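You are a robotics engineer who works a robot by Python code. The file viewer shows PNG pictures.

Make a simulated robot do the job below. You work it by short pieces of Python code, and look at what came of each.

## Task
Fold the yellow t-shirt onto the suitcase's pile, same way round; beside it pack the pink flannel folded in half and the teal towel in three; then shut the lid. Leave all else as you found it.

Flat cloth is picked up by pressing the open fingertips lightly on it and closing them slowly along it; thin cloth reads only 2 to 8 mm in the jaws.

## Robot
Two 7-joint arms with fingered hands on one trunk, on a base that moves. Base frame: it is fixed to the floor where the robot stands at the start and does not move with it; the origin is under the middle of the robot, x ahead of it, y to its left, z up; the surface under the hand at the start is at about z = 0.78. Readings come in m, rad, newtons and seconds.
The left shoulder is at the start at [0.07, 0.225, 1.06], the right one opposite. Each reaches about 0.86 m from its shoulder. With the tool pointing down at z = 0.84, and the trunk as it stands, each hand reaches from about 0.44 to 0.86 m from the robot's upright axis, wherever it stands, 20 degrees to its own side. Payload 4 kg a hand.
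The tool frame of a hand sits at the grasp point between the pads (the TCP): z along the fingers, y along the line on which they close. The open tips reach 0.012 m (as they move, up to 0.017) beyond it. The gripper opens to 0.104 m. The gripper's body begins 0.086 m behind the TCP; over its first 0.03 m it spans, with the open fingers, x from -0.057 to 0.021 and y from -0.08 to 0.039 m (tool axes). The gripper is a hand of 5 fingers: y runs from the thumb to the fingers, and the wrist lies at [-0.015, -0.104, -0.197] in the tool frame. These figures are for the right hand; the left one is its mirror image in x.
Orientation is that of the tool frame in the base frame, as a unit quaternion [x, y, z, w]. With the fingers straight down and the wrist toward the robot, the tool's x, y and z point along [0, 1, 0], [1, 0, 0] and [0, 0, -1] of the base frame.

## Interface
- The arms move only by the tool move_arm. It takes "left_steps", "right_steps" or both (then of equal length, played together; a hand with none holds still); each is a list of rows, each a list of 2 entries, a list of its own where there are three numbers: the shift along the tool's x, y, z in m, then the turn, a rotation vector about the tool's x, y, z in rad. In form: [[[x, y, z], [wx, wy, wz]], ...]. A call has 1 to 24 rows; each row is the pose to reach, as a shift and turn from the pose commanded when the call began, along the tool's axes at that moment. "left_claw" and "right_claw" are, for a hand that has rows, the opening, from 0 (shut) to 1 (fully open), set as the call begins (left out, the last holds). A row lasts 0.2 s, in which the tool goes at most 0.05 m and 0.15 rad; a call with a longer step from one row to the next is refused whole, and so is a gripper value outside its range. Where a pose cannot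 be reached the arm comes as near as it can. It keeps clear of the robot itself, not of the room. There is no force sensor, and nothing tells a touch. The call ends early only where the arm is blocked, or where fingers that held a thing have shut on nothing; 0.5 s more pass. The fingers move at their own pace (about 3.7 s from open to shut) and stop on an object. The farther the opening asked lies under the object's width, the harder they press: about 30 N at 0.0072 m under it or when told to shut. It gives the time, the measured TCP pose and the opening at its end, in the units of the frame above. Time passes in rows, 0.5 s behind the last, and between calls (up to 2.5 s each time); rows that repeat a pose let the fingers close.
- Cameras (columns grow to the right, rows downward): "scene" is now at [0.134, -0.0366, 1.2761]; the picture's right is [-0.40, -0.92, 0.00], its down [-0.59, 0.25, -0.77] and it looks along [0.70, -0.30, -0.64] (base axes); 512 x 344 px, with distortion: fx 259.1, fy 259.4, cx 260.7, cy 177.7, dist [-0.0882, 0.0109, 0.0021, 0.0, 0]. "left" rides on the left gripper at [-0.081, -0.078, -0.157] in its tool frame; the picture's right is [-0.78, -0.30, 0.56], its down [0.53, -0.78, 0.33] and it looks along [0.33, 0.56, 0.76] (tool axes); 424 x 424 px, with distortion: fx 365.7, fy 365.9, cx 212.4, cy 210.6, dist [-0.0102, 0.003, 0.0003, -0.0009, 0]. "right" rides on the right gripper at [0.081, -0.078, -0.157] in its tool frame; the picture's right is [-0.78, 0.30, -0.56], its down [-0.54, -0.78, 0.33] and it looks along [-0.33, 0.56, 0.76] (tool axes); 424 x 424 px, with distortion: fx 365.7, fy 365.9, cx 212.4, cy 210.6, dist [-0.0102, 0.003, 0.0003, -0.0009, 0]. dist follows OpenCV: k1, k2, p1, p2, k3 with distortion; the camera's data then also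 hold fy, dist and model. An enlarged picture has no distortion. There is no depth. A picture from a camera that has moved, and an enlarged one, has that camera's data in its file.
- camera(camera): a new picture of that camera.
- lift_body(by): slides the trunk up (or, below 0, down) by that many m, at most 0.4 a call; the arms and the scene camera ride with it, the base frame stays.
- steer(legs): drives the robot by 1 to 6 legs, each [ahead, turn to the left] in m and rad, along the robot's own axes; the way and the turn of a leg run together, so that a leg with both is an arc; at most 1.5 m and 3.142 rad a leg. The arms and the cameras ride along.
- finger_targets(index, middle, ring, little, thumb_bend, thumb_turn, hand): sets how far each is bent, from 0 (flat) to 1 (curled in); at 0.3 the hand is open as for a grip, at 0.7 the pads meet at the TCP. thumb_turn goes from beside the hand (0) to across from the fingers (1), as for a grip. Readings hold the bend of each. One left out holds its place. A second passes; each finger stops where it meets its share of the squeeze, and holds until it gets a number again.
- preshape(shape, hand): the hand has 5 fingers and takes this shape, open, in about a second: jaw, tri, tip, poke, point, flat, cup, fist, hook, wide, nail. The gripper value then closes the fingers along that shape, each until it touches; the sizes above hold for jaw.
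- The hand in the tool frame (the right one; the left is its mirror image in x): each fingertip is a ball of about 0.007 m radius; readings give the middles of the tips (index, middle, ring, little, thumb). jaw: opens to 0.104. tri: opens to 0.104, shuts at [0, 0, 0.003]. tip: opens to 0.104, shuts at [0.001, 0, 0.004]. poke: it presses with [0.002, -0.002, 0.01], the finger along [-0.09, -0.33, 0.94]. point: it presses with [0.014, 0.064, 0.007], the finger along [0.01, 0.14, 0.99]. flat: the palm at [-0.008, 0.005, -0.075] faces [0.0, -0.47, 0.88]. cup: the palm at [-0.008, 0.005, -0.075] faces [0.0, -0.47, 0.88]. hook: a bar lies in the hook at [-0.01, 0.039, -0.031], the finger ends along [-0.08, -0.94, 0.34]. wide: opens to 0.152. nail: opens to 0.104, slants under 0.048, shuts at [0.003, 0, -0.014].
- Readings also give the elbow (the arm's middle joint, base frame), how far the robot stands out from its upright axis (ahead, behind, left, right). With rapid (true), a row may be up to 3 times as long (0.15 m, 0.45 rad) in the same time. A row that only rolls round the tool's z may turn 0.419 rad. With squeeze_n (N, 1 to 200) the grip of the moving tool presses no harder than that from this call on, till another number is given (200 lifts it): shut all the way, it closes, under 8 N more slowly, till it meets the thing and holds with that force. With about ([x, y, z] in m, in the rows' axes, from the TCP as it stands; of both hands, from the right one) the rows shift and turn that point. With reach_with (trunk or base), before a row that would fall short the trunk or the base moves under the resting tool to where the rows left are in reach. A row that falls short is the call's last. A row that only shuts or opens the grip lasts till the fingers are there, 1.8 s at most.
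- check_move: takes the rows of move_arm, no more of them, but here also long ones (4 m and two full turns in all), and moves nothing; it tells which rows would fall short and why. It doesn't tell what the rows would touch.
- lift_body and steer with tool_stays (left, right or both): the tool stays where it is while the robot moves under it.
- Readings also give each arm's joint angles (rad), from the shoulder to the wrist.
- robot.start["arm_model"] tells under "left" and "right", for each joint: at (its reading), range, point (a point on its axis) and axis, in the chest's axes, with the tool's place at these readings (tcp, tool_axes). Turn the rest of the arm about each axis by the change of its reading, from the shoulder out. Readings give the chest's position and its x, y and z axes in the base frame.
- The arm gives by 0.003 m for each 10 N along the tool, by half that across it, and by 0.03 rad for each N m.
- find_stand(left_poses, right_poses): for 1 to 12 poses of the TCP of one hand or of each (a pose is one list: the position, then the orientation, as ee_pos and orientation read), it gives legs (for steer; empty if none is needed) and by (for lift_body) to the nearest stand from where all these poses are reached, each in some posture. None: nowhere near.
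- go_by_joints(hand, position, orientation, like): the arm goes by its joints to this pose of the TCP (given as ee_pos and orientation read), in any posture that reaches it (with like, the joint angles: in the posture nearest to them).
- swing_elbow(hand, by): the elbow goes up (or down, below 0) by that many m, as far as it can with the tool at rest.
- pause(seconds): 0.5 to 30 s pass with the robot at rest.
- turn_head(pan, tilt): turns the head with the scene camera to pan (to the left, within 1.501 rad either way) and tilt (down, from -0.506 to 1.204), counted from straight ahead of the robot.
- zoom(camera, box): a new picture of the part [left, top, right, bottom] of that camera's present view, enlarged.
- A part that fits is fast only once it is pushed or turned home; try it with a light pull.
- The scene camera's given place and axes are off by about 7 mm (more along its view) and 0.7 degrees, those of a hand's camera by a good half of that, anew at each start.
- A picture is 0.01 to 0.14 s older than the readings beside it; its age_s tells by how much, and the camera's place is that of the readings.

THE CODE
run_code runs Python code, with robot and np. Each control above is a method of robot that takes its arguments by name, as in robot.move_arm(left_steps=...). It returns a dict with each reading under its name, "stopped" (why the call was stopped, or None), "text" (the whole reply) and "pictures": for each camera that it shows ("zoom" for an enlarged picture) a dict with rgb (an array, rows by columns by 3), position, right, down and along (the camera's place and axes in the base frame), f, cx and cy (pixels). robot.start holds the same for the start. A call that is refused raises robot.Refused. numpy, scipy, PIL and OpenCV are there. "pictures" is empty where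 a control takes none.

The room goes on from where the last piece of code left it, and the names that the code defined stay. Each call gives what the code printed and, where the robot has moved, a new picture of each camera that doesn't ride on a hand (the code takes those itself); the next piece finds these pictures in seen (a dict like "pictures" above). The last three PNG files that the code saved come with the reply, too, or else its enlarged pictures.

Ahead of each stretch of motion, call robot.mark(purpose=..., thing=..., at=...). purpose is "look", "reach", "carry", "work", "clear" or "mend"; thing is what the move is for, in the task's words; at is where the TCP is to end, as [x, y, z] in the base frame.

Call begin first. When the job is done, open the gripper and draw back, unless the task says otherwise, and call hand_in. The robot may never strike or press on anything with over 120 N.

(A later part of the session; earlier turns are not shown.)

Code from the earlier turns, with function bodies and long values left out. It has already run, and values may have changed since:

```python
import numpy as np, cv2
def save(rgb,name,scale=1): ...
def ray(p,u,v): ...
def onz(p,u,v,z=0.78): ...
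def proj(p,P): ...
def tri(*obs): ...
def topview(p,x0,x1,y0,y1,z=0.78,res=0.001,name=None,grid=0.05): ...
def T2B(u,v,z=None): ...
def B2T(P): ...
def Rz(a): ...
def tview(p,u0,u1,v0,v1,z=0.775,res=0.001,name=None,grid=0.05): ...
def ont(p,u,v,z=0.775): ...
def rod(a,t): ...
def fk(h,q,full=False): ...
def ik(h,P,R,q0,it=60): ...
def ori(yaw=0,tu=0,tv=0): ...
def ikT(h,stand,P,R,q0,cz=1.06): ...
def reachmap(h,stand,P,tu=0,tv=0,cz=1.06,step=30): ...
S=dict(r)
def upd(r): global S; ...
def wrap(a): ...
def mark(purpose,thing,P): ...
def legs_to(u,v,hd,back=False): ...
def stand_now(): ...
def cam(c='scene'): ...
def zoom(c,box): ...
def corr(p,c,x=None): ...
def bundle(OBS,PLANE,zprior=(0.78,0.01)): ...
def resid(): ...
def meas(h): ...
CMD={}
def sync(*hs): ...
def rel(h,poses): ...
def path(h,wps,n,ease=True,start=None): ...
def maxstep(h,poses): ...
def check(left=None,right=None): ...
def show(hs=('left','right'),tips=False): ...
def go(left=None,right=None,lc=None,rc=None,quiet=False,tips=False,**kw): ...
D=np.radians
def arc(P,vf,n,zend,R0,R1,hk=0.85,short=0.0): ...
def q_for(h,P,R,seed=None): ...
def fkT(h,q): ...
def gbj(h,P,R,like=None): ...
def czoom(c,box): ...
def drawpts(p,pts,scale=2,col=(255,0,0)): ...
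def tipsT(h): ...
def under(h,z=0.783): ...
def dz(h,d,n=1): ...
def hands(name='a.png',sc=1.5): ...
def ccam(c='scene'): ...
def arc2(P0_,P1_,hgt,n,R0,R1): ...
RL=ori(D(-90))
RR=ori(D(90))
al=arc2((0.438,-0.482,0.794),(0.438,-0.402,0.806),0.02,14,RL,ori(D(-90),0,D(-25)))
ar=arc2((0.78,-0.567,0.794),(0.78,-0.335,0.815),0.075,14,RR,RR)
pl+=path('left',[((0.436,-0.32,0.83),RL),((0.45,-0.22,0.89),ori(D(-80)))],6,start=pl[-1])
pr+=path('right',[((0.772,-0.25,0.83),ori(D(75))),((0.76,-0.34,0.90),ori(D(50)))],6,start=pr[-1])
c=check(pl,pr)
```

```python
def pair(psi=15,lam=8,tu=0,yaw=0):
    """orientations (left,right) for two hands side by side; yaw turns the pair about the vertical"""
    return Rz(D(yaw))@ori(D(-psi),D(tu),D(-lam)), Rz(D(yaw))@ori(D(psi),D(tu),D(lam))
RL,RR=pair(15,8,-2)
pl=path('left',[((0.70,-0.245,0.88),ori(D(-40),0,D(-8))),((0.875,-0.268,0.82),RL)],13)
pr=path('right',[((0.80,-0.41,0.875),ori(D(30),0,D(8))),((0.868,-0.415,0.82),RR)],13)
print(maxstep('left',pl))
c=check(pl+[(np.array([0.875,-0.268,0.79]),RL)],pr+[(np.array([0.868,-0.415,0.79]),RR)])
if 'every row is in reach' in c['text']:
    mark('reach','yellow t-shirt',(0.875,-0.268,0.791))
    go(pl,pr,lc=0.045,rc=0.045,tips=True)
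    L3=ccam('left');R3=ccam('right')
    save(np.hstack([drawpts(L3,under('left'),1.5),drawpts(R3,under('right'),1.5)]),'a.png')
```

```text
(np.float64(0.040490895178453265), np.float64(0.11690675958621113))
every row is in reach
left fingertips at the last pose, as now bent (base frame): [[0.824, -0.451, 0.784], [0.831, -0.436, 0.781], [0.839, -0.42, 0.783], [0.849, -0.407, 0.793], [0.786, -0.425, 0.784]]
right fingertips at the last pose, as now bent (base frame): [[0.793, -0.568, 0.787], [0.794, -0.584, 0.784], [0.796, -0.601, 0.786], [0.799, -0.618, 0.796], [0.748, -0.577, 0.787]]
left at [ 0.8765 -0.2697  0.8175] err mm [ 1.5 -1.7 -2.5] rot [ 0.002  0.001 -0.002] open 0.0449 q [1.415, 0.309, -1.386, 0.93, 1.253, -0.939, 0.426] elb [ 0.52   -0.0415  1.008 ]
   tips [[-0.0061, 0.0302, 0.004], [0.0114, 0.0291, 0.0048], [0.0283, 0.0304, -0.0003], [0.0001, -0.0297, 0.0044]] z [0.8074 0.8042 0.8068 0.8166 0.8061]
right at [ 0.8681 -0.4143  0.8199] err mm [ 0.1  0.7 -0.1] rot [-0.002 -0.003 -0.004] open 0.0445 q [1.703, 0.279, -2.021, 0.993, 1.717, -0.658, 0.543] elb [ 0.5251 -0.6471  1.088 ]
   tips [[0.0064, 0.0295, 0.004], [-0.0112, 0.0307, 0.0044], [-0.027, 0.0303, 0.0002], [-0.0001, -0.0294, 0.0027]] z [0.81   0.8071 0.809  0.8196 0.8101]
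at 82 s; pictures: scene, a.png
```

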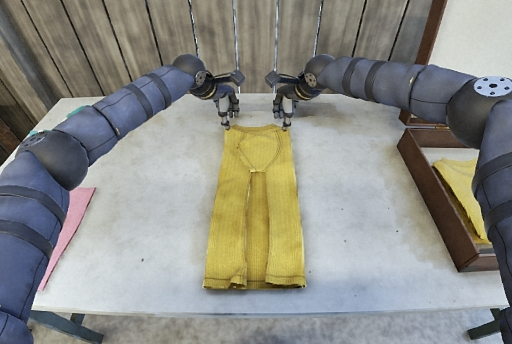

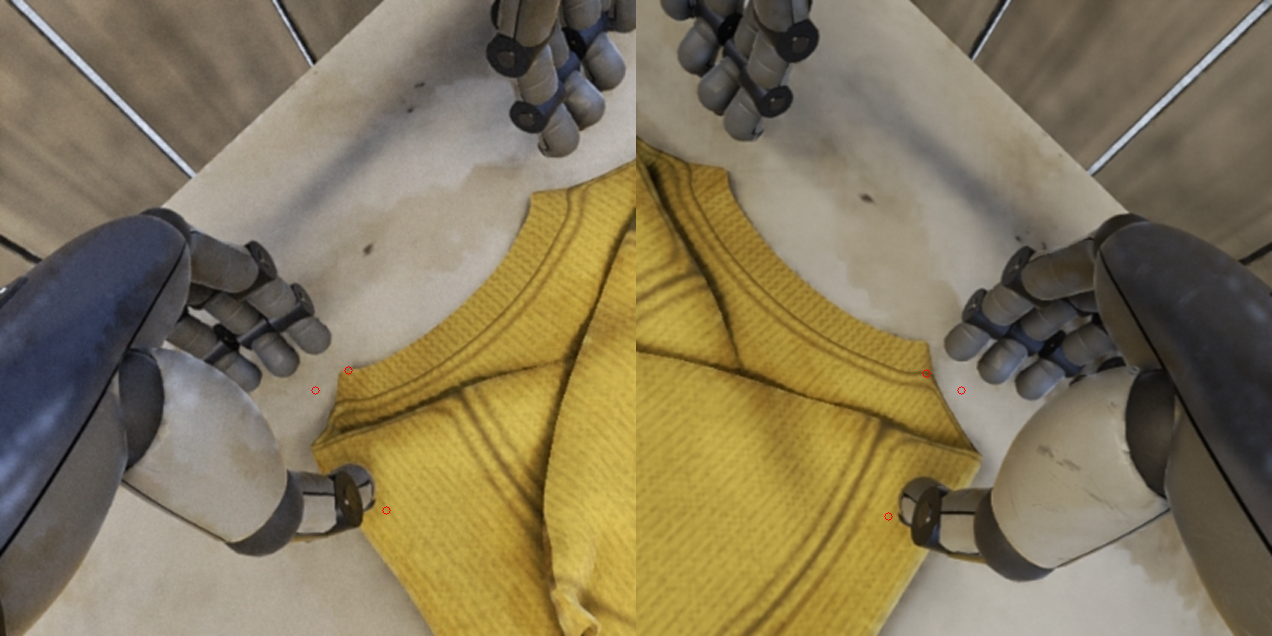

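```python
def syncp(*hs):
    for h in hs or ('left','right'): CMD[h]=(meas(h)[0],CMD[h][1])
syncp()
a=np.array([0.881,-0.271,0.7905]);b=np.array([0.872,-0.414,0.7905])
go(path('left',[(a+[0,0,0.015],RL),(a,RL)],4),path('right',[(b+[0,0,0.015],RR),(b,RR)],4),tips=True)
def pinch(hs,shift,n=None,z=None,**kw):
    """close; shift = tool-y slide during closing (negative keeps the thumb still)"""
    P={}
    for h in hs:
        w=S[h+'_opening']; m=n or int(np.ceil(max(S[k+'_opening'] for k in hs)/0.0056))
        y=CMD[h][1][:,1].copy(); y[2]=0; y/=np.linalg.norm(y)
        s=shift[h] if isinstance(shift,dict) else shift
        p=path(h,[(CMD[h][0]+y*s,CMD[h][1])],m,ease=False); P[h]=p+[p[-1]]
    return go(P.get('left'),P.get('right'),lc=0,rc=0,tips=True,**kw)
mark('work','yellow t-shirt',a)
pinch(('left','right'),-0.018)
L3,R3=hands()
```

```text
left at [ 0.8801 -0.2715  0.7938] err mm [-0.9 -0.5  3.3] rot [ 0.    -0.001 -0.001] open 0.0451 q [1.377, 0.281, -1.382, 0.874, 1.244, -0.897, 0.394] elb [ 0.5208 -0.0505  0.996 ]
   tips [[-0.0061, 0.0302, 0.004], [0.0114, 0.0291, 0.0048], [0.0283, 0.0304, -0.0003], [0.0001, -0.0297, 0.0044]] z [0.7838 0.7805 0.7831 0.7929 0.7823]
right at [ 0.8719 -0.4145  0.7945] err mm [-0.1 -0.5  4. ] rot [-0.002 -0.003 -0.004] open 0.0451 q [1.642, 0.26, -2.009, 0.941, 1.703, -0.632, 0.518] elb [ 0.5278 -0.6405  1.069 ]
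   tips [[0.0064, 0.0295, 0.004], [-0.0112, 0.0307, 0.0044], [-0.027, 0.0303, 0.0002], [-0.0001, -0.0294, 0.0027]] z [0.7846 0.7817 0.7836 0.7942 0.7847]
left at [ 0.8632 -0.2675  0.7942] err mm [-0.4 -1.2  3.7] rot [-0.002  0.002 -0.002] open 0.0 q [1.384, 0.351, -1.422, 1.007, 1.23, -0.902, 0.482] elb [ 0.5154 -0.0282  0.997 ]
   tips [[-0.0074, 0.0046, 0.0037], [0.0135, 0.0004, 0.004], [0.0279, 0.0001, 0.0001], [-0.0003, -0.0085, 0.0022]] z [0.7846 0.7813 0.783  0.7927 0.7851]
right at [ 0.8552 -0.4189  0.7948] err mm [ 0.6 -0.2  4.3] rot [-0.001 -0.008 -0.004] open 0.0 q [1.682, 0.314, -2.049, 1.073, 1.632, -0.604, 0.634] elb [ 0.5233 -0.6587  1.08  ]
   tips [[0.0072, 0.0038, 0.0051], [-0.0097, 0.0033, 0.0036], [-0.0277, -0.0003, -0.0006], [0.0, -0.0075, 0.0012]] z [0.7838 0.7829 0.7845 0.7938 0.7865]
at 86 s; pictures: scene, a.png
```

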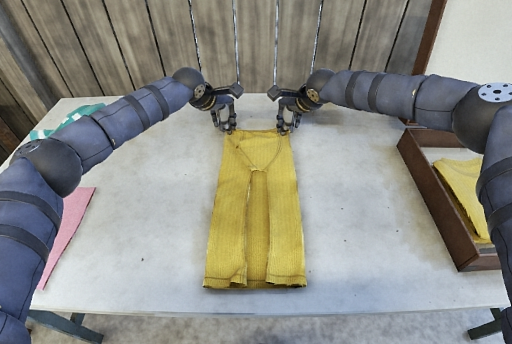

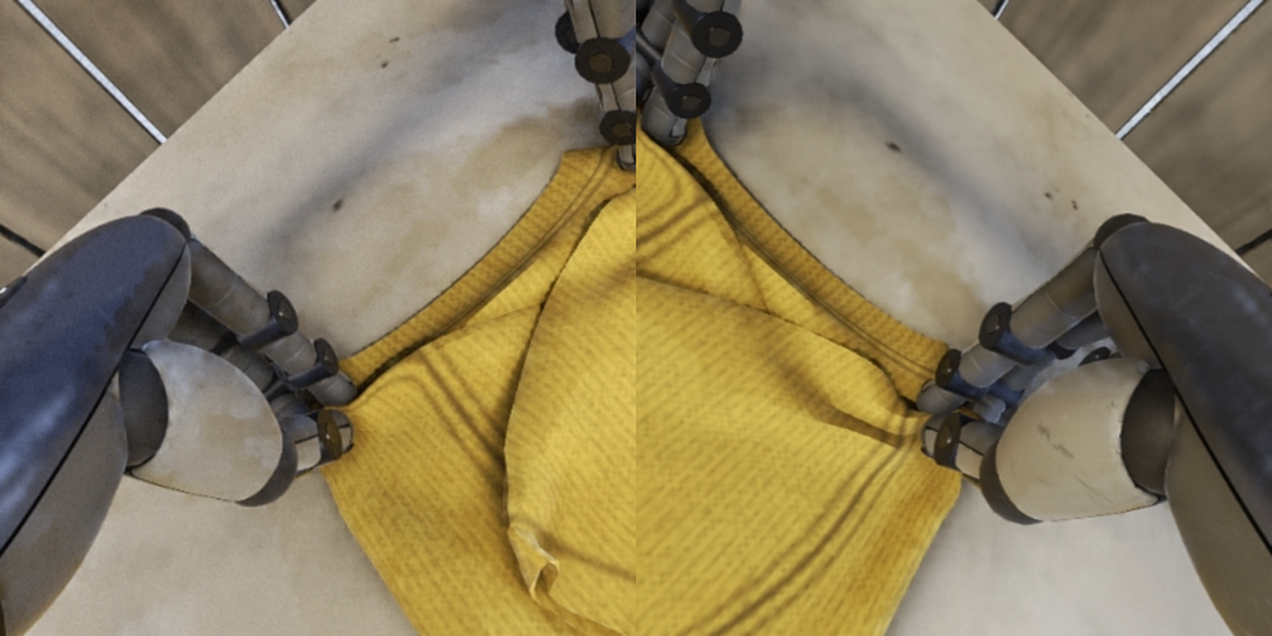

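```python
RL,RR=pair(15,8,8)
mark('work','yellow t-shirt',(0.465,-0.265,0.815))
pl=path('left',[((0.857,-0.267,0.825),pair(15,8,0)[0]),((0.79,-0.266,0.885),RL)],7)
pr=path('right',[((0.850,-0.419,0.825),pair(15,8,0)[1]),((0.785,-0.418,0.885),RR)],7)
go(pl,pr,tips=True)
Z=czoom('scene',[170,70,350,220]); save(Z['rgb'],'b.png',2)
L3,R3=hands()
```

```text
left at [ 0.7897 -0.2658  0.8853] err mm [-0.3  0.2  0.3] rot [-0.003  0.002 -0.004] open 0.0 q [1.466, 0.614, -1.414, 1.625, 0.962, -1.025, 0.894] elb [0.4833 0.0511 1.03  ]
   tips [[-0.0063, 0.0039, 0.0049], [0.0118, 0.0006, 0.0042], [0.0279, 0.0001, 0.0001], [-0.0002, -0.0075, 0.0036]] z [0.8748 0.8731 0.8754 0.8857 0.8735]
right at [ 0.7851 -0.4184  0.8852] err mm [ 0.1 -0.4  0.2] rot [-0.001 -0.001 -0.002] open 0.0 q [1.993, 0.49, -2.164, 1.641, 1.143, -0.621, 1.272] elb [ 0.4822 -0.7138  1.169 ]
   tips [[0.0072, 0.0038, 0.0051], [-0.0097, 0.0033, 0.0036], [-0.0277, -0.0003, -0.0006], [0.0, -0.0075, 0.0012]] z [0.8745 0.8743 0.876  0.8862 0.8757]
at 88 s; pictures: scene, b.png, a.png
```

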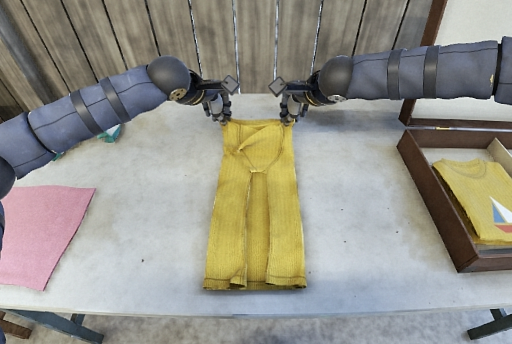

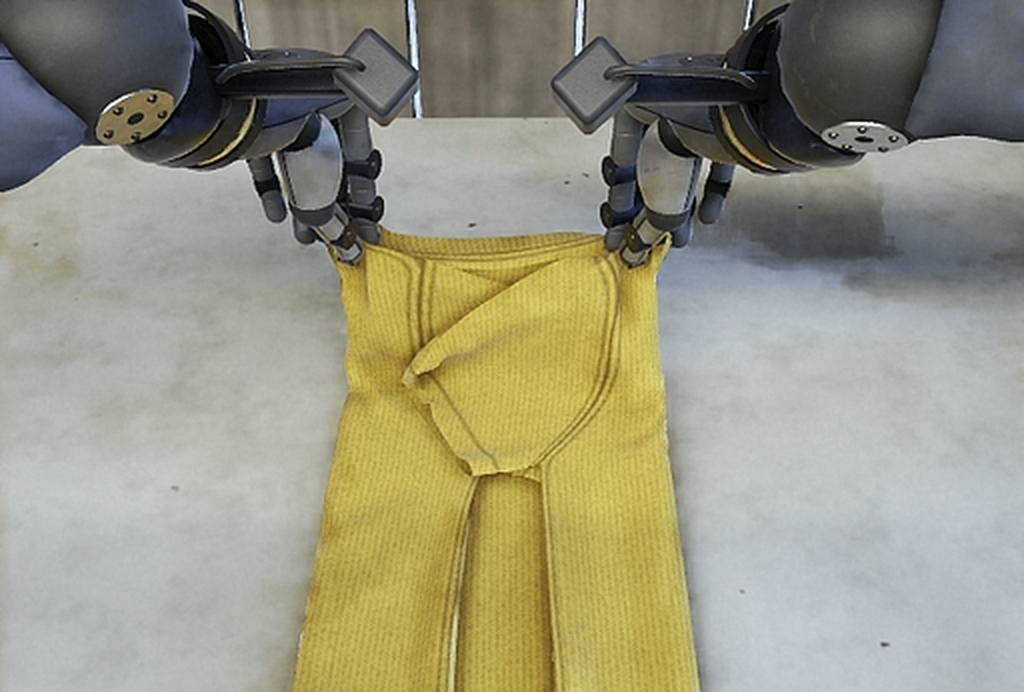

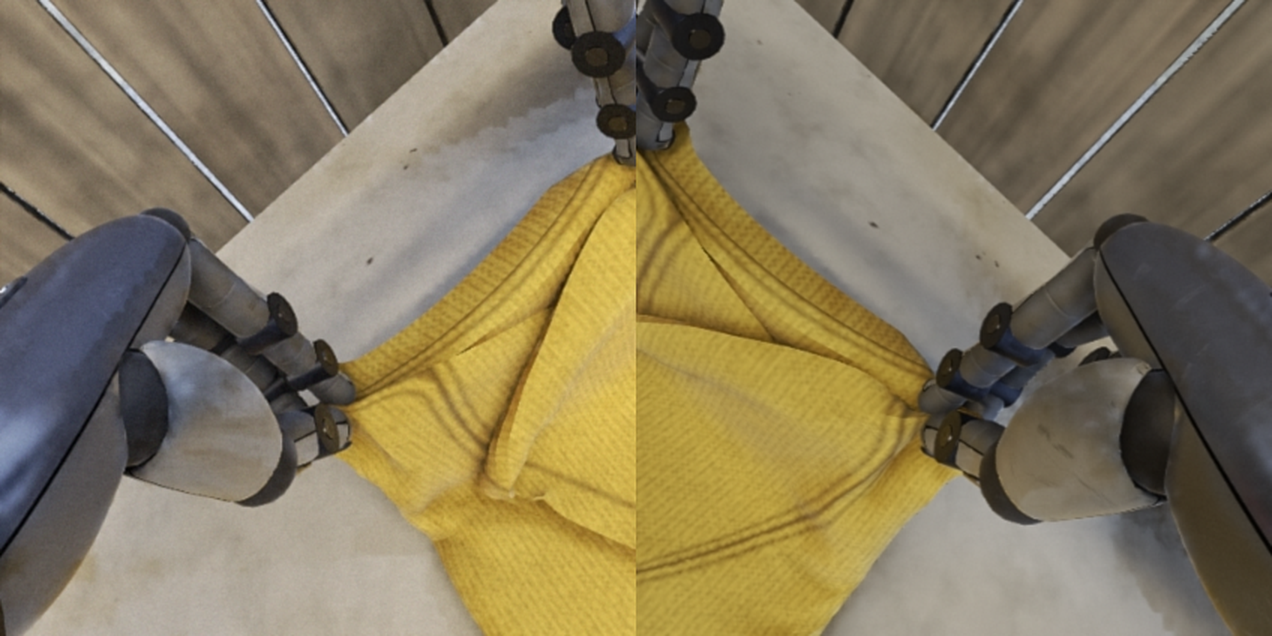

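```python
def after_base():
    """carry the commanded poses along with the base"""
    sync()
r=upd(robot.steer(legs=[[-0.17,0]])); sync(); print(stand_now(),CMD['left'][0],CMD['right'][0])
RL,RR=pair(15,8,25)
pl=path('left',[((0.53,-0.264,0.862),pair(15,8,18)[0]),((0.472,-0.263,0.815),RL)],9)
pr=path('right',[((0.527,-0.416,0.862),pair(15,8,18)[1]),((0.469,-0.415,0.815),RR)],9)
c=check(pl,pr)
if 'every row is in reach' in c['text']:
    go(pl,pr,tips=True)
    Z=czoom('scene',[170,100,350,260]); save(Z['rgb'],'b.png',2)
    L3,R3=hands()
    tview(Z,0.35,0.8,-0.55,-0.15,z=0.79,name='top1.png',res=0.0006)
```

```text
(-0.03751408046426205, -0.3491916003670777, 0.0009579307448317198) [ 0.6187 -0.2667  0.8861] [ 0.6138 -0.4187  0.8857]
every row is in reach
left fingertips at the last pose, as now bent (base frame): [[0.415, -0.359, 0.812], [0.42, -0.34, 0.811], [0.425, -0.325, 0.814], [0.428, -0.31, 0.825], [0.407, -0.347, 0.808]]
right fingertips at the last pose, as now bent (base frame): [[0.385, -0.491, 0.812], [0.385, -0.507, 0.812], [0.382, -0.526, 0.814], [0.38, -0.542, 0.825], [0.375, -0.498, 0.809]]
left at [ 0.4728 -0.2632  0.8146] err mm [ 0.8 -0.2 -0.4] rot [-0.003  0.002  0.   ] open 0.0 q [1.134, 0.836, -1.524, 2.29, 0.093, -1.208, 1.426] elb [0.2479 0.1073 0.958 ]
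   tips [[-0.0063, 0.0039, 0.0049], [0.0118, 0.0006, 0.0042], [0.0279, 0.0001, 0.0001], [0.0002, -0.0081, 0.0027]] z [0.8051 0.8038 0.8069 0.8176 0.8016]
right at [ 0.4696 -0.4149  0.8145] err mm [ 0.6  0.1 -0.5] rot [ 0.  0. -0.] open 0.0 q [1.712, 0.639, -2.157, 2.283, 0.113, -1.225, 1.941] elb [ 0.3082 -0.7565  1.085 ]
   tips [[0.0072, 0.0038, 0.0051], [-0.008, 0.004, 0.0043], [-0.0277, -0.0003, -0.0006], [0.0, -0.0075, 0.0012]] z [0.8048 0.8052 0.8073 0.8182 0.8031]
at 93 s; pictures: scene, b.png, a.png, top1.png
```

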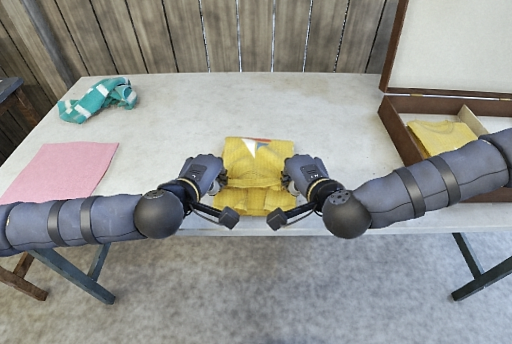

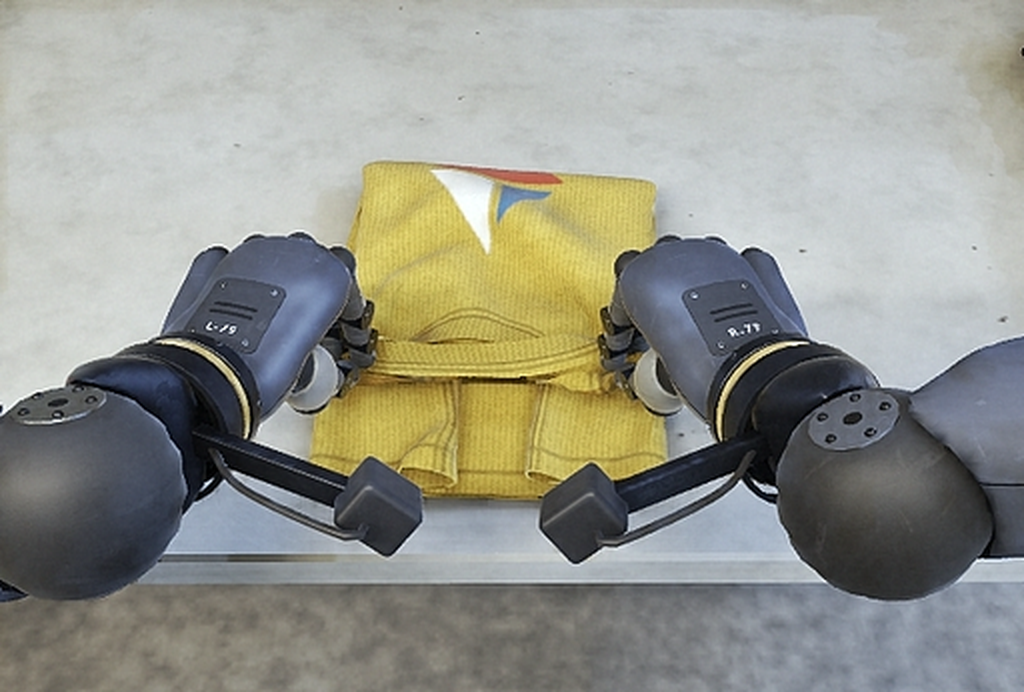

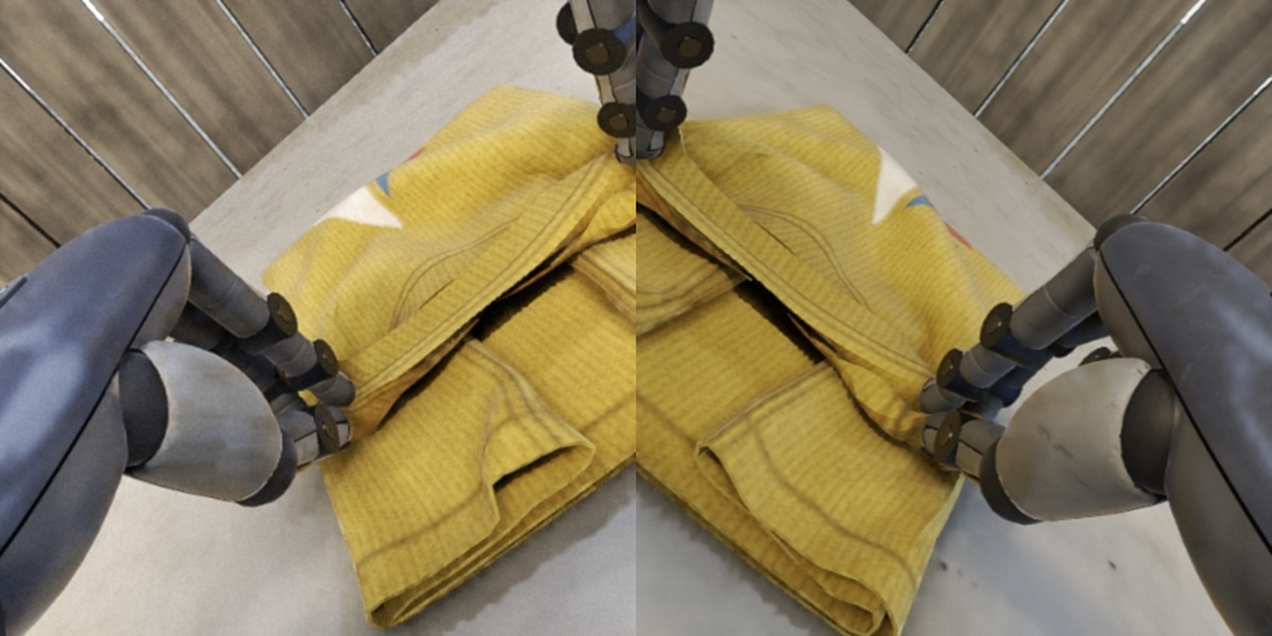

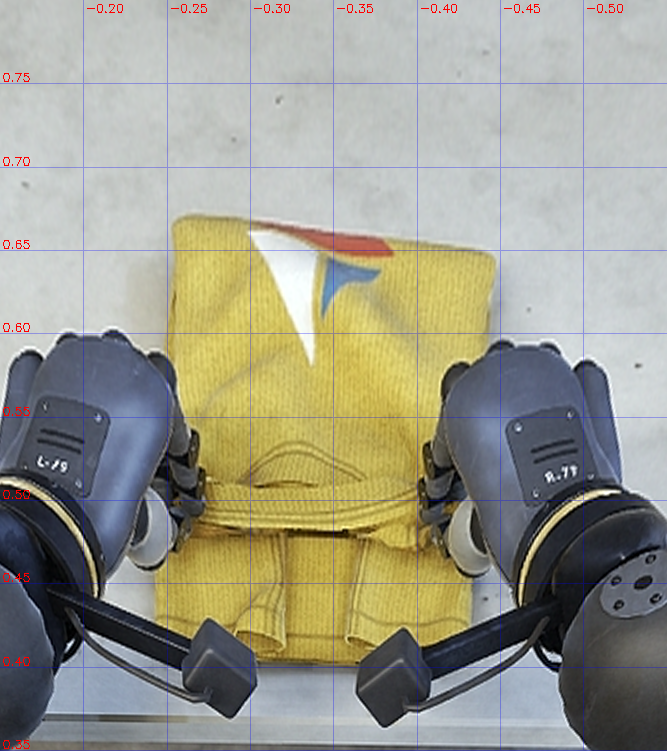

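```python
print('hemL',ont(L3,378/1.5,628/1.5,0.784),'hemR',ont(R3,254/1.5,630/1.5,0.784))
print('foldR',B2T(tri((L3,505/1.5,87/1.5),(Z,655/2,184/2))[0]),'foldL',B2T(tri((R3,194/1.5,106/1.5),(Z,364/2,164/2))[0]),B2T(tri((L3,266/1.5,274/1.5),(Z,364/2,164/2))[0]))
print('sail',B2T(tri((L3,402/1.5,227/1.5),(R3,238/1.5,222/1.5),(Z,489/2,253/2))[0]))
a=tview(L3,0.35,0.75,-0.5,-0.18,z=0.787,res=0.0006);b=tview(R3,0.35,0.75,-0.5,-0.18,z=0.787,res=0.0006); save(np.hstack([a,b]),'a.png')
```

```text
hemL [ 0.4161 -0.2434  0.784 ] hemR [ 0.4142 -0.4311  0.784 ]
foldR [ 0.6301 -0.4452  0.802 ] foldL [ 0.6519 -0.2591  0.8046] [ 0.6485 -0.2601  0.8057]
sail [ 0.5636 -0.3386  0.807 ]
at 93 s; pictures: a.png
```

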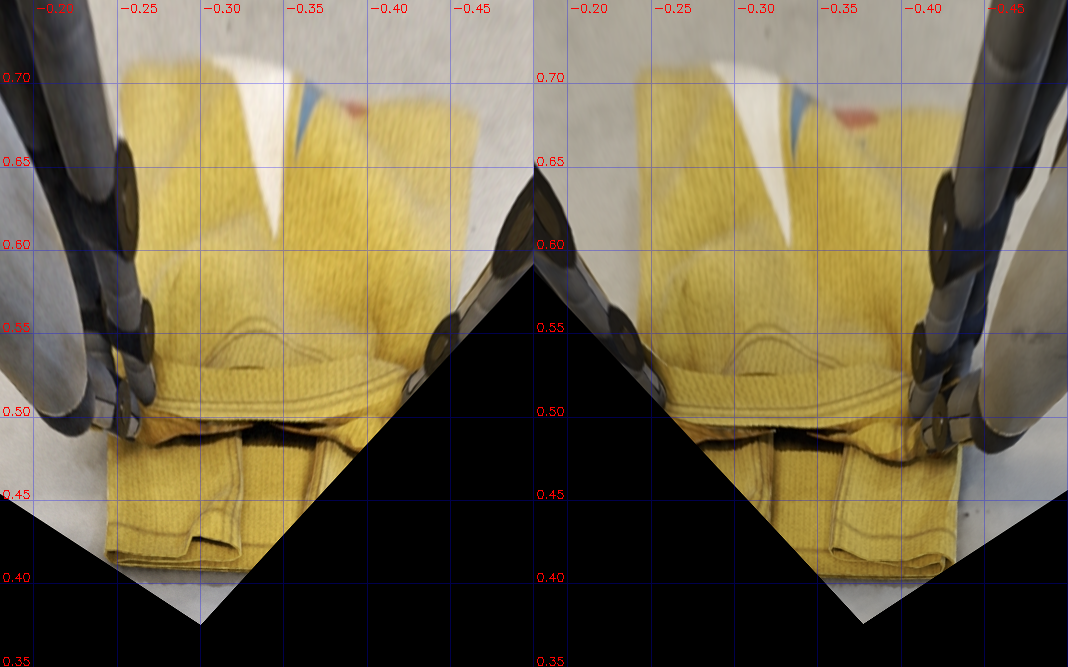

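```python
pl=path('left',[((0.446,-0.260,0.812),RL)],4); pr=path('right',[((0.466,-0.413,0.812),RR)],4)
go(pl,pr,quiet=True)
RL,RR=pair(15,8,5)
mark('clear','yellow t-shirt',(0.385,-0.258,0.808))
pl=path('left',[((0.436,-0.259,0.81),pair(15,8,14)[0]),((0.383,-0.258,0.808),RL)],11,ease=False)
pr=path('right',[((0.452,-0.414,0.81),pair(15,8,14)[1]),((0.383,-0.416,0.808),RR)],11,ease=False)
c=check(pl,pr)
if 'every row is in reach' in c['text']:
    go(pl,pr,lc=0.03,rc=0.03,tips=True)
    Z=czoom('scene',[170,100,350,260]); save(Z['rgb'],'b.png',2)
    L3,R3=hands()
```

```text
every row is in reach
left fingertips at the last pose, as now bent (base frame): [[0.328, -0.337, 0.804], [0.333, -0.318, 0.802], [0.339, -0.303, 0.804], [0.345, -0.289, 0.815], [0.319, -0.324, 0.804]]
right fingertips at the last pose, as now bent (base frame): [[0.3, -0.475, 0.804], [0.3, -0.49, 0.803], [0.298, -0.51, 0.804], [0.299, -0.527, 0.815], [0.289, -0.482, 0.805]]
left at [ 0.3839 -0.2579  0.8072] err mm [ 0.9  0.1 -0.8] rot [0.001 0.001 0.004] open 0.0292 q [1.201, 0.885, -1.482, 2.447, 0.548, -1.326, 1.398] elb [0.2424 0.1195 0.978 ]
   tips [[-0.0064, 0.0223, 0.0037], [0.0109, 0.0225, 0.0039], [0.0266, 0.0233, 0.0009], [0.0002, -0.0231, 0.0029]] z [0.7999 0.7978 0.7991 0.8101 0.7946]
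right at [ 0.384  -0.4156  0.8073] err mm [ 1.   0.4 -0.7] rot [-0.001 -0.001  0.004] open 0.0301 q [1.826, 0.672, -2.133, 2.424, 0.541, -1.127, 1.88] elb [ 0.2968 -0.7659  1.115 ]
   tips [[0.0058, 0.0213, 0.004], [-0.0109, 0.0222, 0.0042], [-0.0291, 0.0224, -0.0005], [0.0003, -0.0228, 0.0034]] z [0.7996 0.7976 0.8003 0.8106 0.7942]
at 97 s; pictures: scene, b.png, a.png
```

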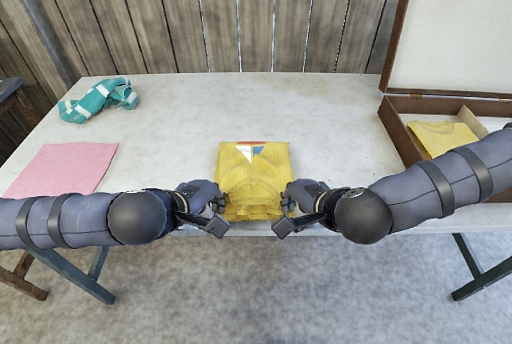

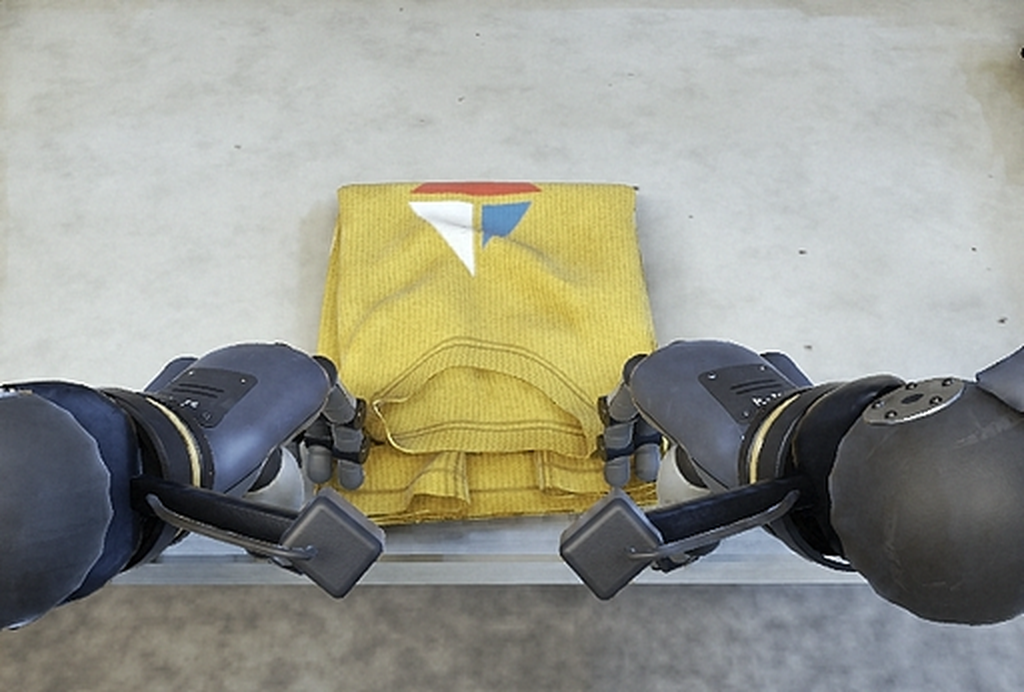

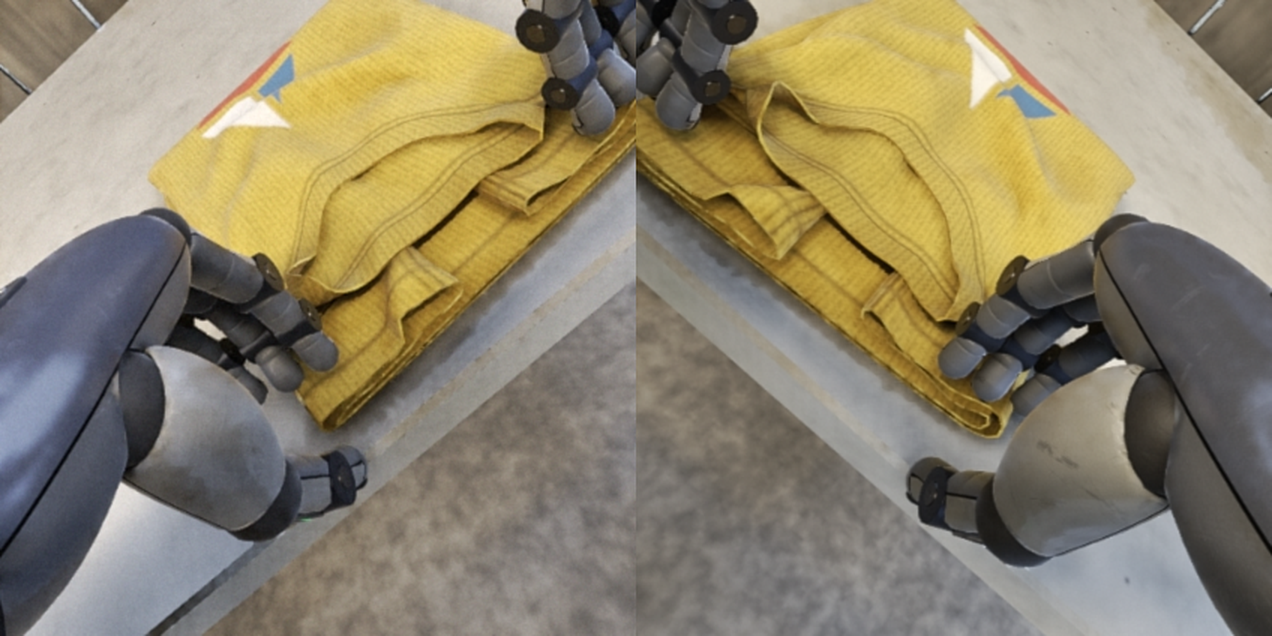

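```python
st=stand_now()
for cz in (1.06,1.16,1.26):
  for du in (0,0.08):
    for P in [(0.52,-0.34,0.80),(0.56,-0.34,0.80),(0.55,-0.45,0.80)]:
        print(cz,du,P,'L',reachmap('left',(st[0]+du,st[1],st[2]),P,cz=cz,step=15))
```

```text
1.06 0 (0.52, -0.34, 0.8) L  -180 -165 -150 -135 -120 -105  -90  -75  -60  -45  -30  -15    0   15   30   45   60   75   90  105  120    .    .    .    .
1.06 0 (0.56, -0.34, 0.8) L     .    .    . -135 -120 -105  -90  -75  -60  -45  -30  -15    0   15   30   45   60   75   90  105    .    .    .    .    .
1.06 0 (0.55, -0.45, 0.8) L     .    .    .    . -120 -105  -90  -75  -60  -45  -30  -15    0   15   30   45   60    .    .    .    .    .    .    .    .
1.06 0.08 (0.52, -0.34, 0.8) L  -180 -165 -150 -135 -120 -105  -90  -75  -60  -45  -30  -15    0   15   30   45   60   75    .  105    .    .    .    .    .
1.06 0.08 (0.56, -0.34, 0.8) L  -180 -165 -150 -135 -120 -105  -90  -75  -60  -45  -30  -15    0   15   30   45   60   75   90  105  120    .    .    .    .
1.06 0.08 (0.55, -0.45, 0.8) L     . -165 -150 -135 -120 -105  -90  -75  -60  -45  -30  -15    0   15   30   45   60   75    .    .    .    .    .    .    .
1.16 0 (0.52, -0.34, 0.8) L     .    . -150 -135 -120 -105  -90  -75  -60  -45  -30  -15    0   15   30   45   60   75   90  105  120    .    .    .    .
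1.16 0 (0.56, -0.34, 0.8) L     .    .    .    . -120 -105  -90  -75  -60  -45  -30  -15    0   15   30   45   60   75   90    .    .    .    .    .    .
1.16 0 (0.55, -0.45, 0.8) L     .    .    .    .    . -105  -90  -75  -60  -45  -30  -15    0   15   30   45    .    .    .    .    .    .    .    .    .
1.16 0.08 (0.52, -0.34, 0.8) L  -180 -165 -150 -135 -120 -105  -90  -75  -60  -45  -30  -15    0   15   30   45   60   75   90    .    .    .    .    .    .
1.16 0.08 (0.56, -0.34, 0.8) L  -180 -165 -150 -135 -120 -105  -90  -75  -60  -45  -30  -15    0   15   30   45   60   75   90  105    .    .    .    .    .
1.16 0.08 (0.55, -0.45, 0.8) L     .    . -150 -135 -120 -105  -90  -75  -60  -45  -30  -15    0   15   30   45   60   75    .    .    .    .    .    .    .
1.26 0 (0.52, -0.34, 0.8) L     .    .    .    . -120 -105  -90  -75  -60  -45  -30  -15    0   15   30   45   60   75   90    .    .    .    .    .    .
1.26 0 (0.56, -0.34, 0.8) L     .    .    .    .    . -105  -90  -75  -60  -45  -30  -15    0   15   30   45   60   75    .    .    .    .    .    .    .
1.26 0 (0.55, -0.45, 0.8) L     .    .    .    .    .    .  -90  -75  -60  -45  -30  -15    0   15   30    .    .    .    .    .    .    .    .    .    .
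1.26 0.08 (0.52, -0.34, 0.8) L  -180 -165 -150 -135 -120 -105  -90  -75  -60  -45  -30  -15    0   15   30   45   60   75   90  105    .    .    .    .    .
1.26 0.08 (0.56, -0.34, 0.8) L     . -165 -150 -135 -120 -105  -90  -75  -60  -45  -30  -15    0   15   30   45   60   75   90  105  120    .    .    .    .
1.26 0.08 (0.55, -0.45, 0.8) L     .    .    . -135 -120 -105  -90  -75  -60  -45  -30  -15    0   15   30   45   60    .    .    .    .    .    .    .    .
at 97 s; pictures: none, as the robot has not moved
```

```python
mark('reach','yellow t-shirt',(0.52,-0.34,0.83))
pl=path('left',[((0.385,-0.255,0.83),ori(D(-20),D(3),D(-6))),((0.45,-0.28,0.875),ori(D(-70))),((0.52,-0.34,0.86),ori(D(-140)))],19)
pr=path('right',[((0.385,-0.42,0.83),RR),((0.45,-0.55,0.90),RR),((0.56,-0.62,0.93),ori(D(15)))],19)
print(maxstep('left',pl)); c=check(pl,pr)
if 'every row is in reach' in c['text']:
    go(pl,pr,lc=0.104,rc=0.045)
    r=upd(robot.preshape(shape='wide',hand='left')); show(['left'],True); print(S['left_fingertips'])
    Z=czoom('scene',[170,100,350,260]); save(Z['rgb'],'b.png',2)
    L3,R3=hands()
    tview(Z,0.35,0.8,-0.55,-0.15,z=0.795,name='top1.png',res=0.0006)
```

```text
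(np.float64(0.018709684802281794), np.float64(0.14221900400196888))
every row is in reach
left fingertips at the last pose, as now bent (base frame): [[0.423, -0.44, 0.855], [0.431, -0.455, 0.855], [0.437, -0.469, 0.859], [0.444, -0.484, 0.871], [0.465, -0.424, 0.856]]
right fingertips at the last pose, as now bent (base frame): [[0.451, -0.71, 0.925], [0.452, -0.727, 0.925], [0.454, -0.744, 0.929], [0.457, -0.759, 0.941], [0.407, -0.719, 0.926]]
left at [ 0.5209 -0.3397  0.8591] err mm [ 0.9  0.3 -0.9] rot [-0.005  0.004  0.003] open 0.0972 q [1.482, 0.134, -1.358, 0.855, 2.025, -1.747, -1.651] elb [ 0.3621 -0.0984  1.031 ]
right at [ 0.5609 -0.62    0.9287] err mm [ 0.9 -0.  -1.3] rot [0.006 0.001 0.002] open 0.044 q [2.142, 0.972, -2.126, 1.737, 1.564, -0.871, 0.525] elb [ 0.2079 -0.8365  1.155 ]
left at [ 0.5208 -0.3396  0.8592] err mm [ 0.8  0.4 -0.8] rot [-0.004  0.001  0.004] open 0.1505 q [1.482, 0.136, -1.358, 0.859, 2.023, -1.745, -1.648] elb [ 0.3621 -0.0984  1.031 ]
   tips [[-0.0059, 0.0819, -0.0132], [0.0113, 0.0822, -0.0117], [0.0281, 0.0806, -0.0141], [0.0, -0.0831, -0.0131]] z [0.8657 0.8642 0.8666 0.8858 0.865 ]
[[-0.0059, 0.0819, -0.0132], [0.0113, 0.0822, -0.0117], [0.0281, 0.0806, -0.0141], [0.0449, 0.0747, -0.0333], [0.0, -0.0831, -0.0131]]
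at 102 s; pictures: scene, b.png, a.png, top1.png
```

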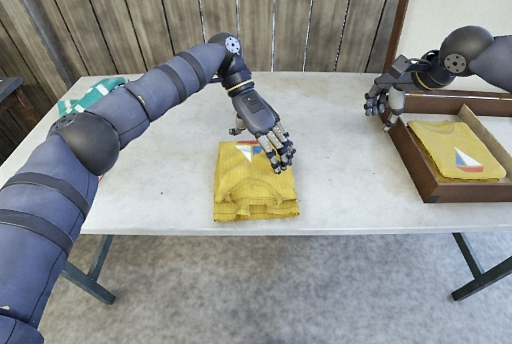

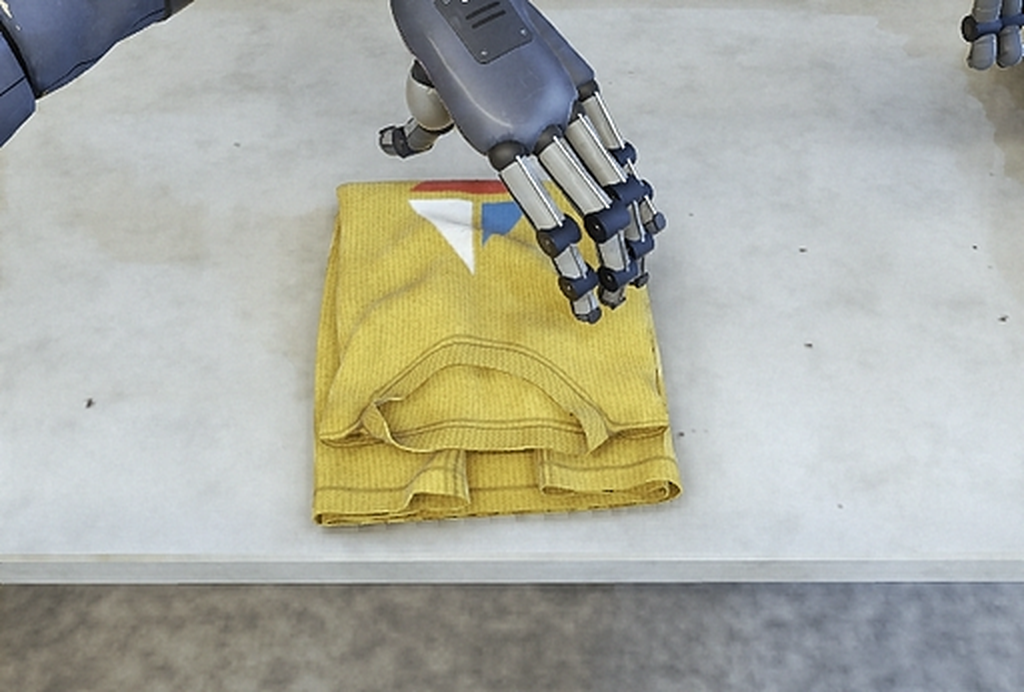

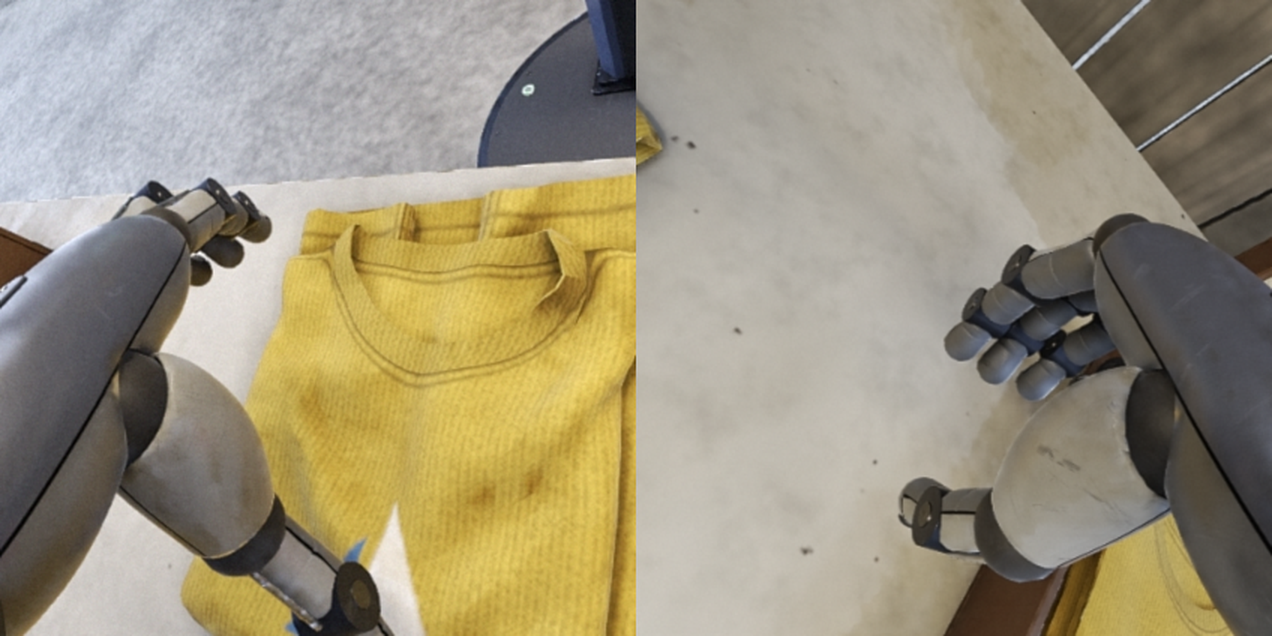

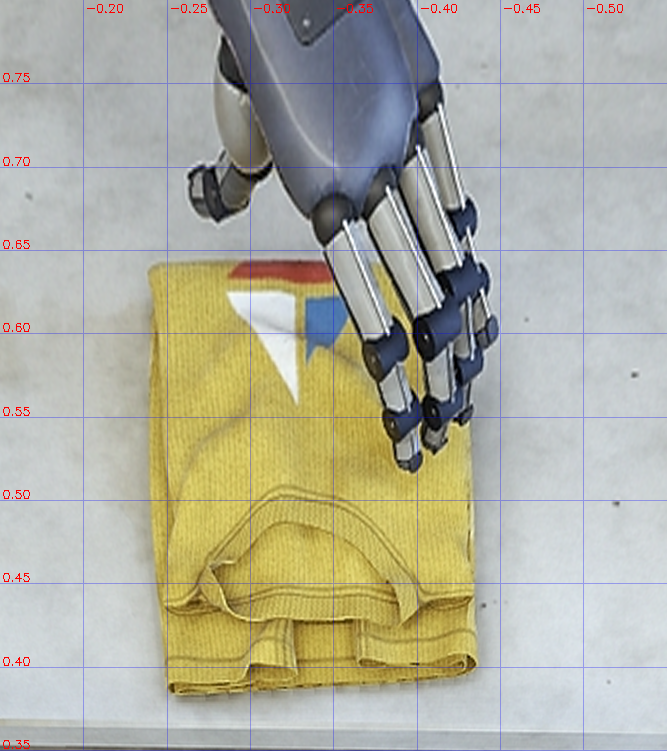

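```python
syncp()
mark('work','yellow t-shirt',(0.58,-0.335,0.787))
R0_=ori(D(-140))
go(left=path('left',[((0.537,-0.332,0.815),R0_),((0.537,-0.332,0.784),R0_)],6),tips=True)
```

```text
left at [ 0.5372 -0.3323  0.7843] err mm [ 0.2 -0.3  0.3] rot [-0.003  0.003  0.004] open 0.1514 q [1.381, 0.07, -1.374, 0.672, 1.937, -1.71, -1.819] elb [ 0.3583 -0.1205  0.997 ]
   tips [[-0.0061, 0.0832, -0.0141], [0.0111, 0.0839, -0.0142], [0.0281, 0.0827, -0.0169], [0.0002, -0.0834, -0.0161]] z [0.7918 0.7919 0.7946 0.8141 0.793 ]
at 103 s; pictures: scene
```

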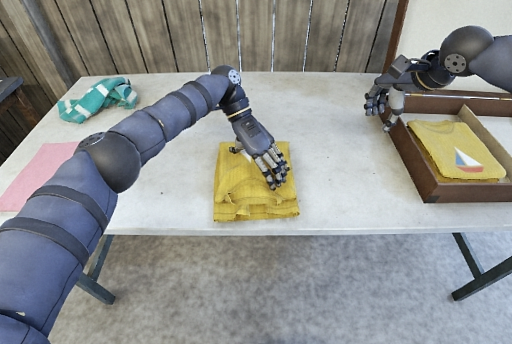

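```python
go(left=dz('left',-0.005,2),tips=True)
La=ccam('left')
z=CMD['left'][0][2]
go(left=path('left',[((0.565,-0.334,z),ori(D(-100)))],8,ease=False),tips=True)
Lb=ccam('left'); save(np.hstack([La['rgb'],Lb['rgb']]),'a.png',1.5)
Z=czoom('scene',[170,100,350,260]); save(Z['rgb'],'b.png',2)
```

```text
left at [ 0.5371 -0.3325  0.7803] err mm [ 0.1 -0.5  1.3] rot [-0.005  0.004  0.004] open 0.1516 q [1.374, 0.066, -1.372, 0.663, 1.934, -1.707, -1.827] elb [ 0.3585 -0.1215  0.995 ]
   tips [[-0.0061, 0.0832, -0.0141], [0.0111, 0.0839, -0.0142], [0.0281, 0.0827, -0.0169], [0.0002, -0.0834, -0.0161]] z [0.7879 0.788  0.7907 0.8102 0.7889]
left at [ 0.5644 -0.3349  0.7811] err mm [-0.6 -0.9  2.1] rot [-0.006  0.004 -0.008] open 0.1511 q [1.333, 0.281, -1.361, 0.995, 1.894, -1.267, -1.159] elb [ 0.3476 -0.0513  0.985 ]
   tips [[-0.0059, 0.0826, -0.0144], [0.0108, 0.0829, -0.0127], [0.0281, 0.0827, -0.0169], [-0.0008, -0.0832, -0.0139]] z [0.7891 0.7873 0.7915 0.8121 0.7874]
at 107 s; pictures: scene, a.png, b.png
```

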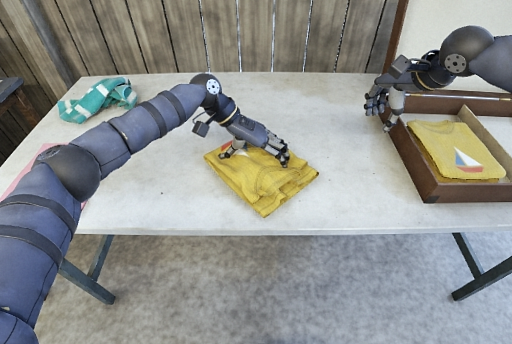

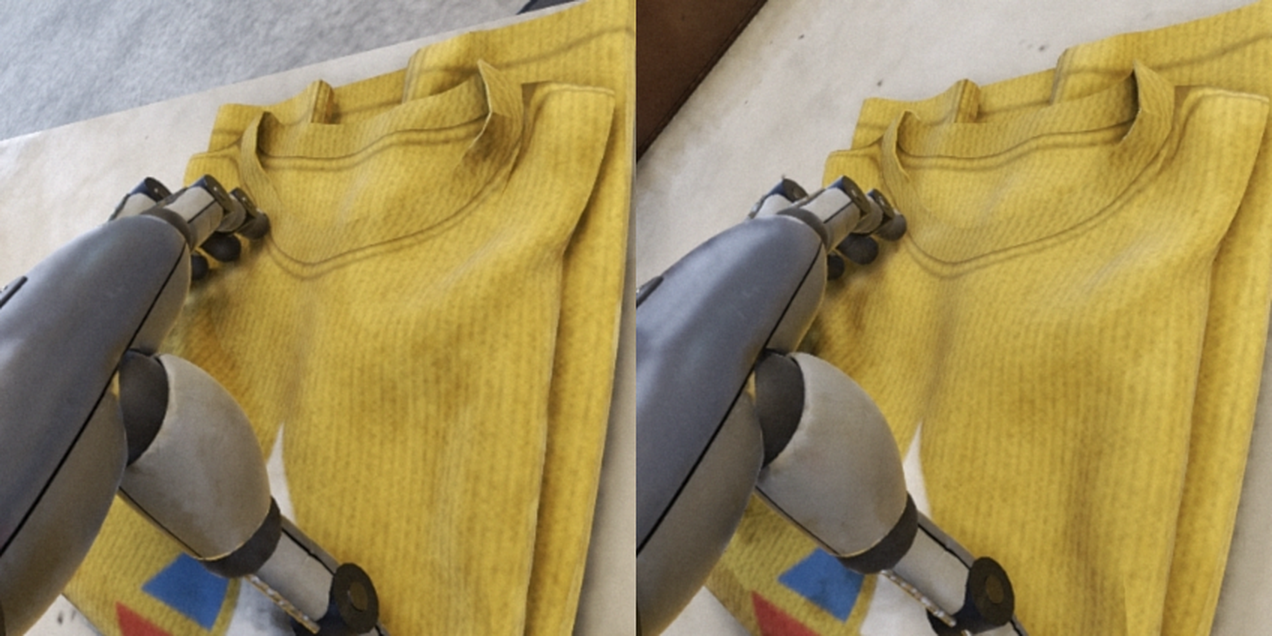

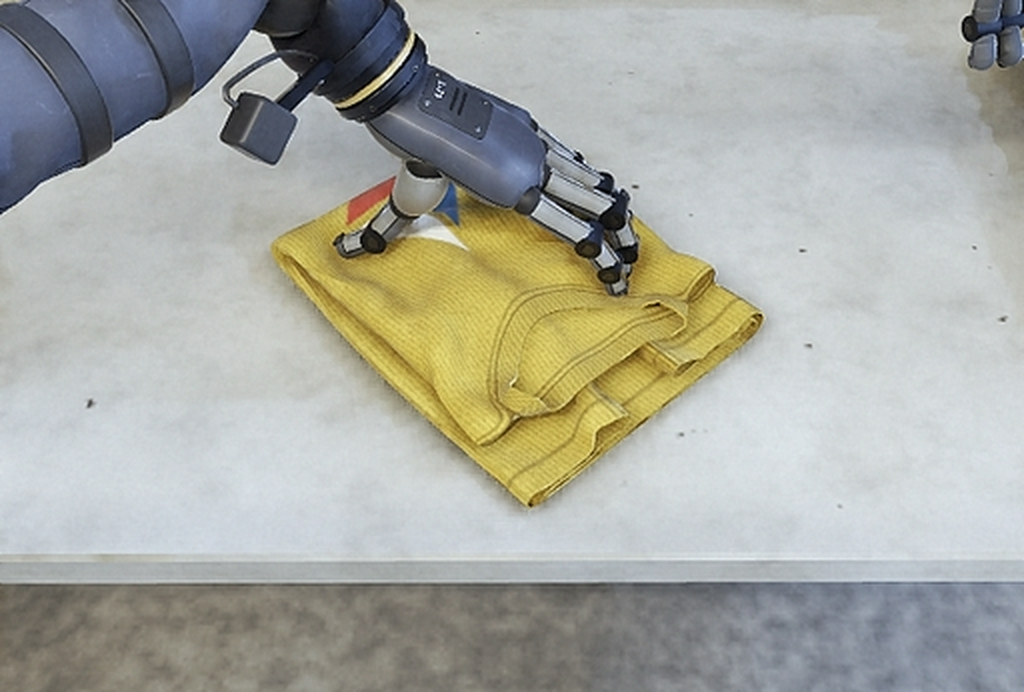

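```python
pl=path('left',[((0.57,-0.336,z),ori(D(-30))),((0.555,-0.34,z),ori(D(40)))],20,ease=False)
print(maxstep('left',pl)); c=check(pl)
if 'every row is in reach' in c['text']:
    go(left=pl,tips=True)
    Z=czoom('scene',[170,80,350,240]); save(Z['rgb'],'b.png',2)
    L3,R3=hands()
    tview(Z,0.35,0.8,-0.55,-0.15,z=0.792,name='top1.png',res=0.0006)
```

```text
(np.float64(0.0024942080907575863), np.float64(0.12217304763960336))
every row is in reach
left fingertips at the last pose, as now bent (base frame): [[0.554, -0.407, 0.794], [0.546, -0.392, 0.792], [0.537, -0.377, 0.796], [0.524, -0.365, 0.816], [0.404, -0.482, 0.795]]
left at [ 0.5552 -0.3404  0.7806] err mm [ 0.2 -0.4  1.6] rot [ 0.002 -0.001 -0.006] open 0.1513 q [1.407, 0.119, -1.59, 1.398, 0.817, -1.756, 1.939] elb [ 0.3591 -0.1041  1.001 ]
   tips [[-0.0059, 0.0827, -0.0139], [0.0113, 0.0837, -0.0149], [0.0281, 0.0827, -0.0169], [0.0003, -0.0854, -0.0166]] z [0.7876 0.7887 0.7907 0.8114 0.7901]
at 112 s; pictures: scene, b.png, a.png, top1.png
```

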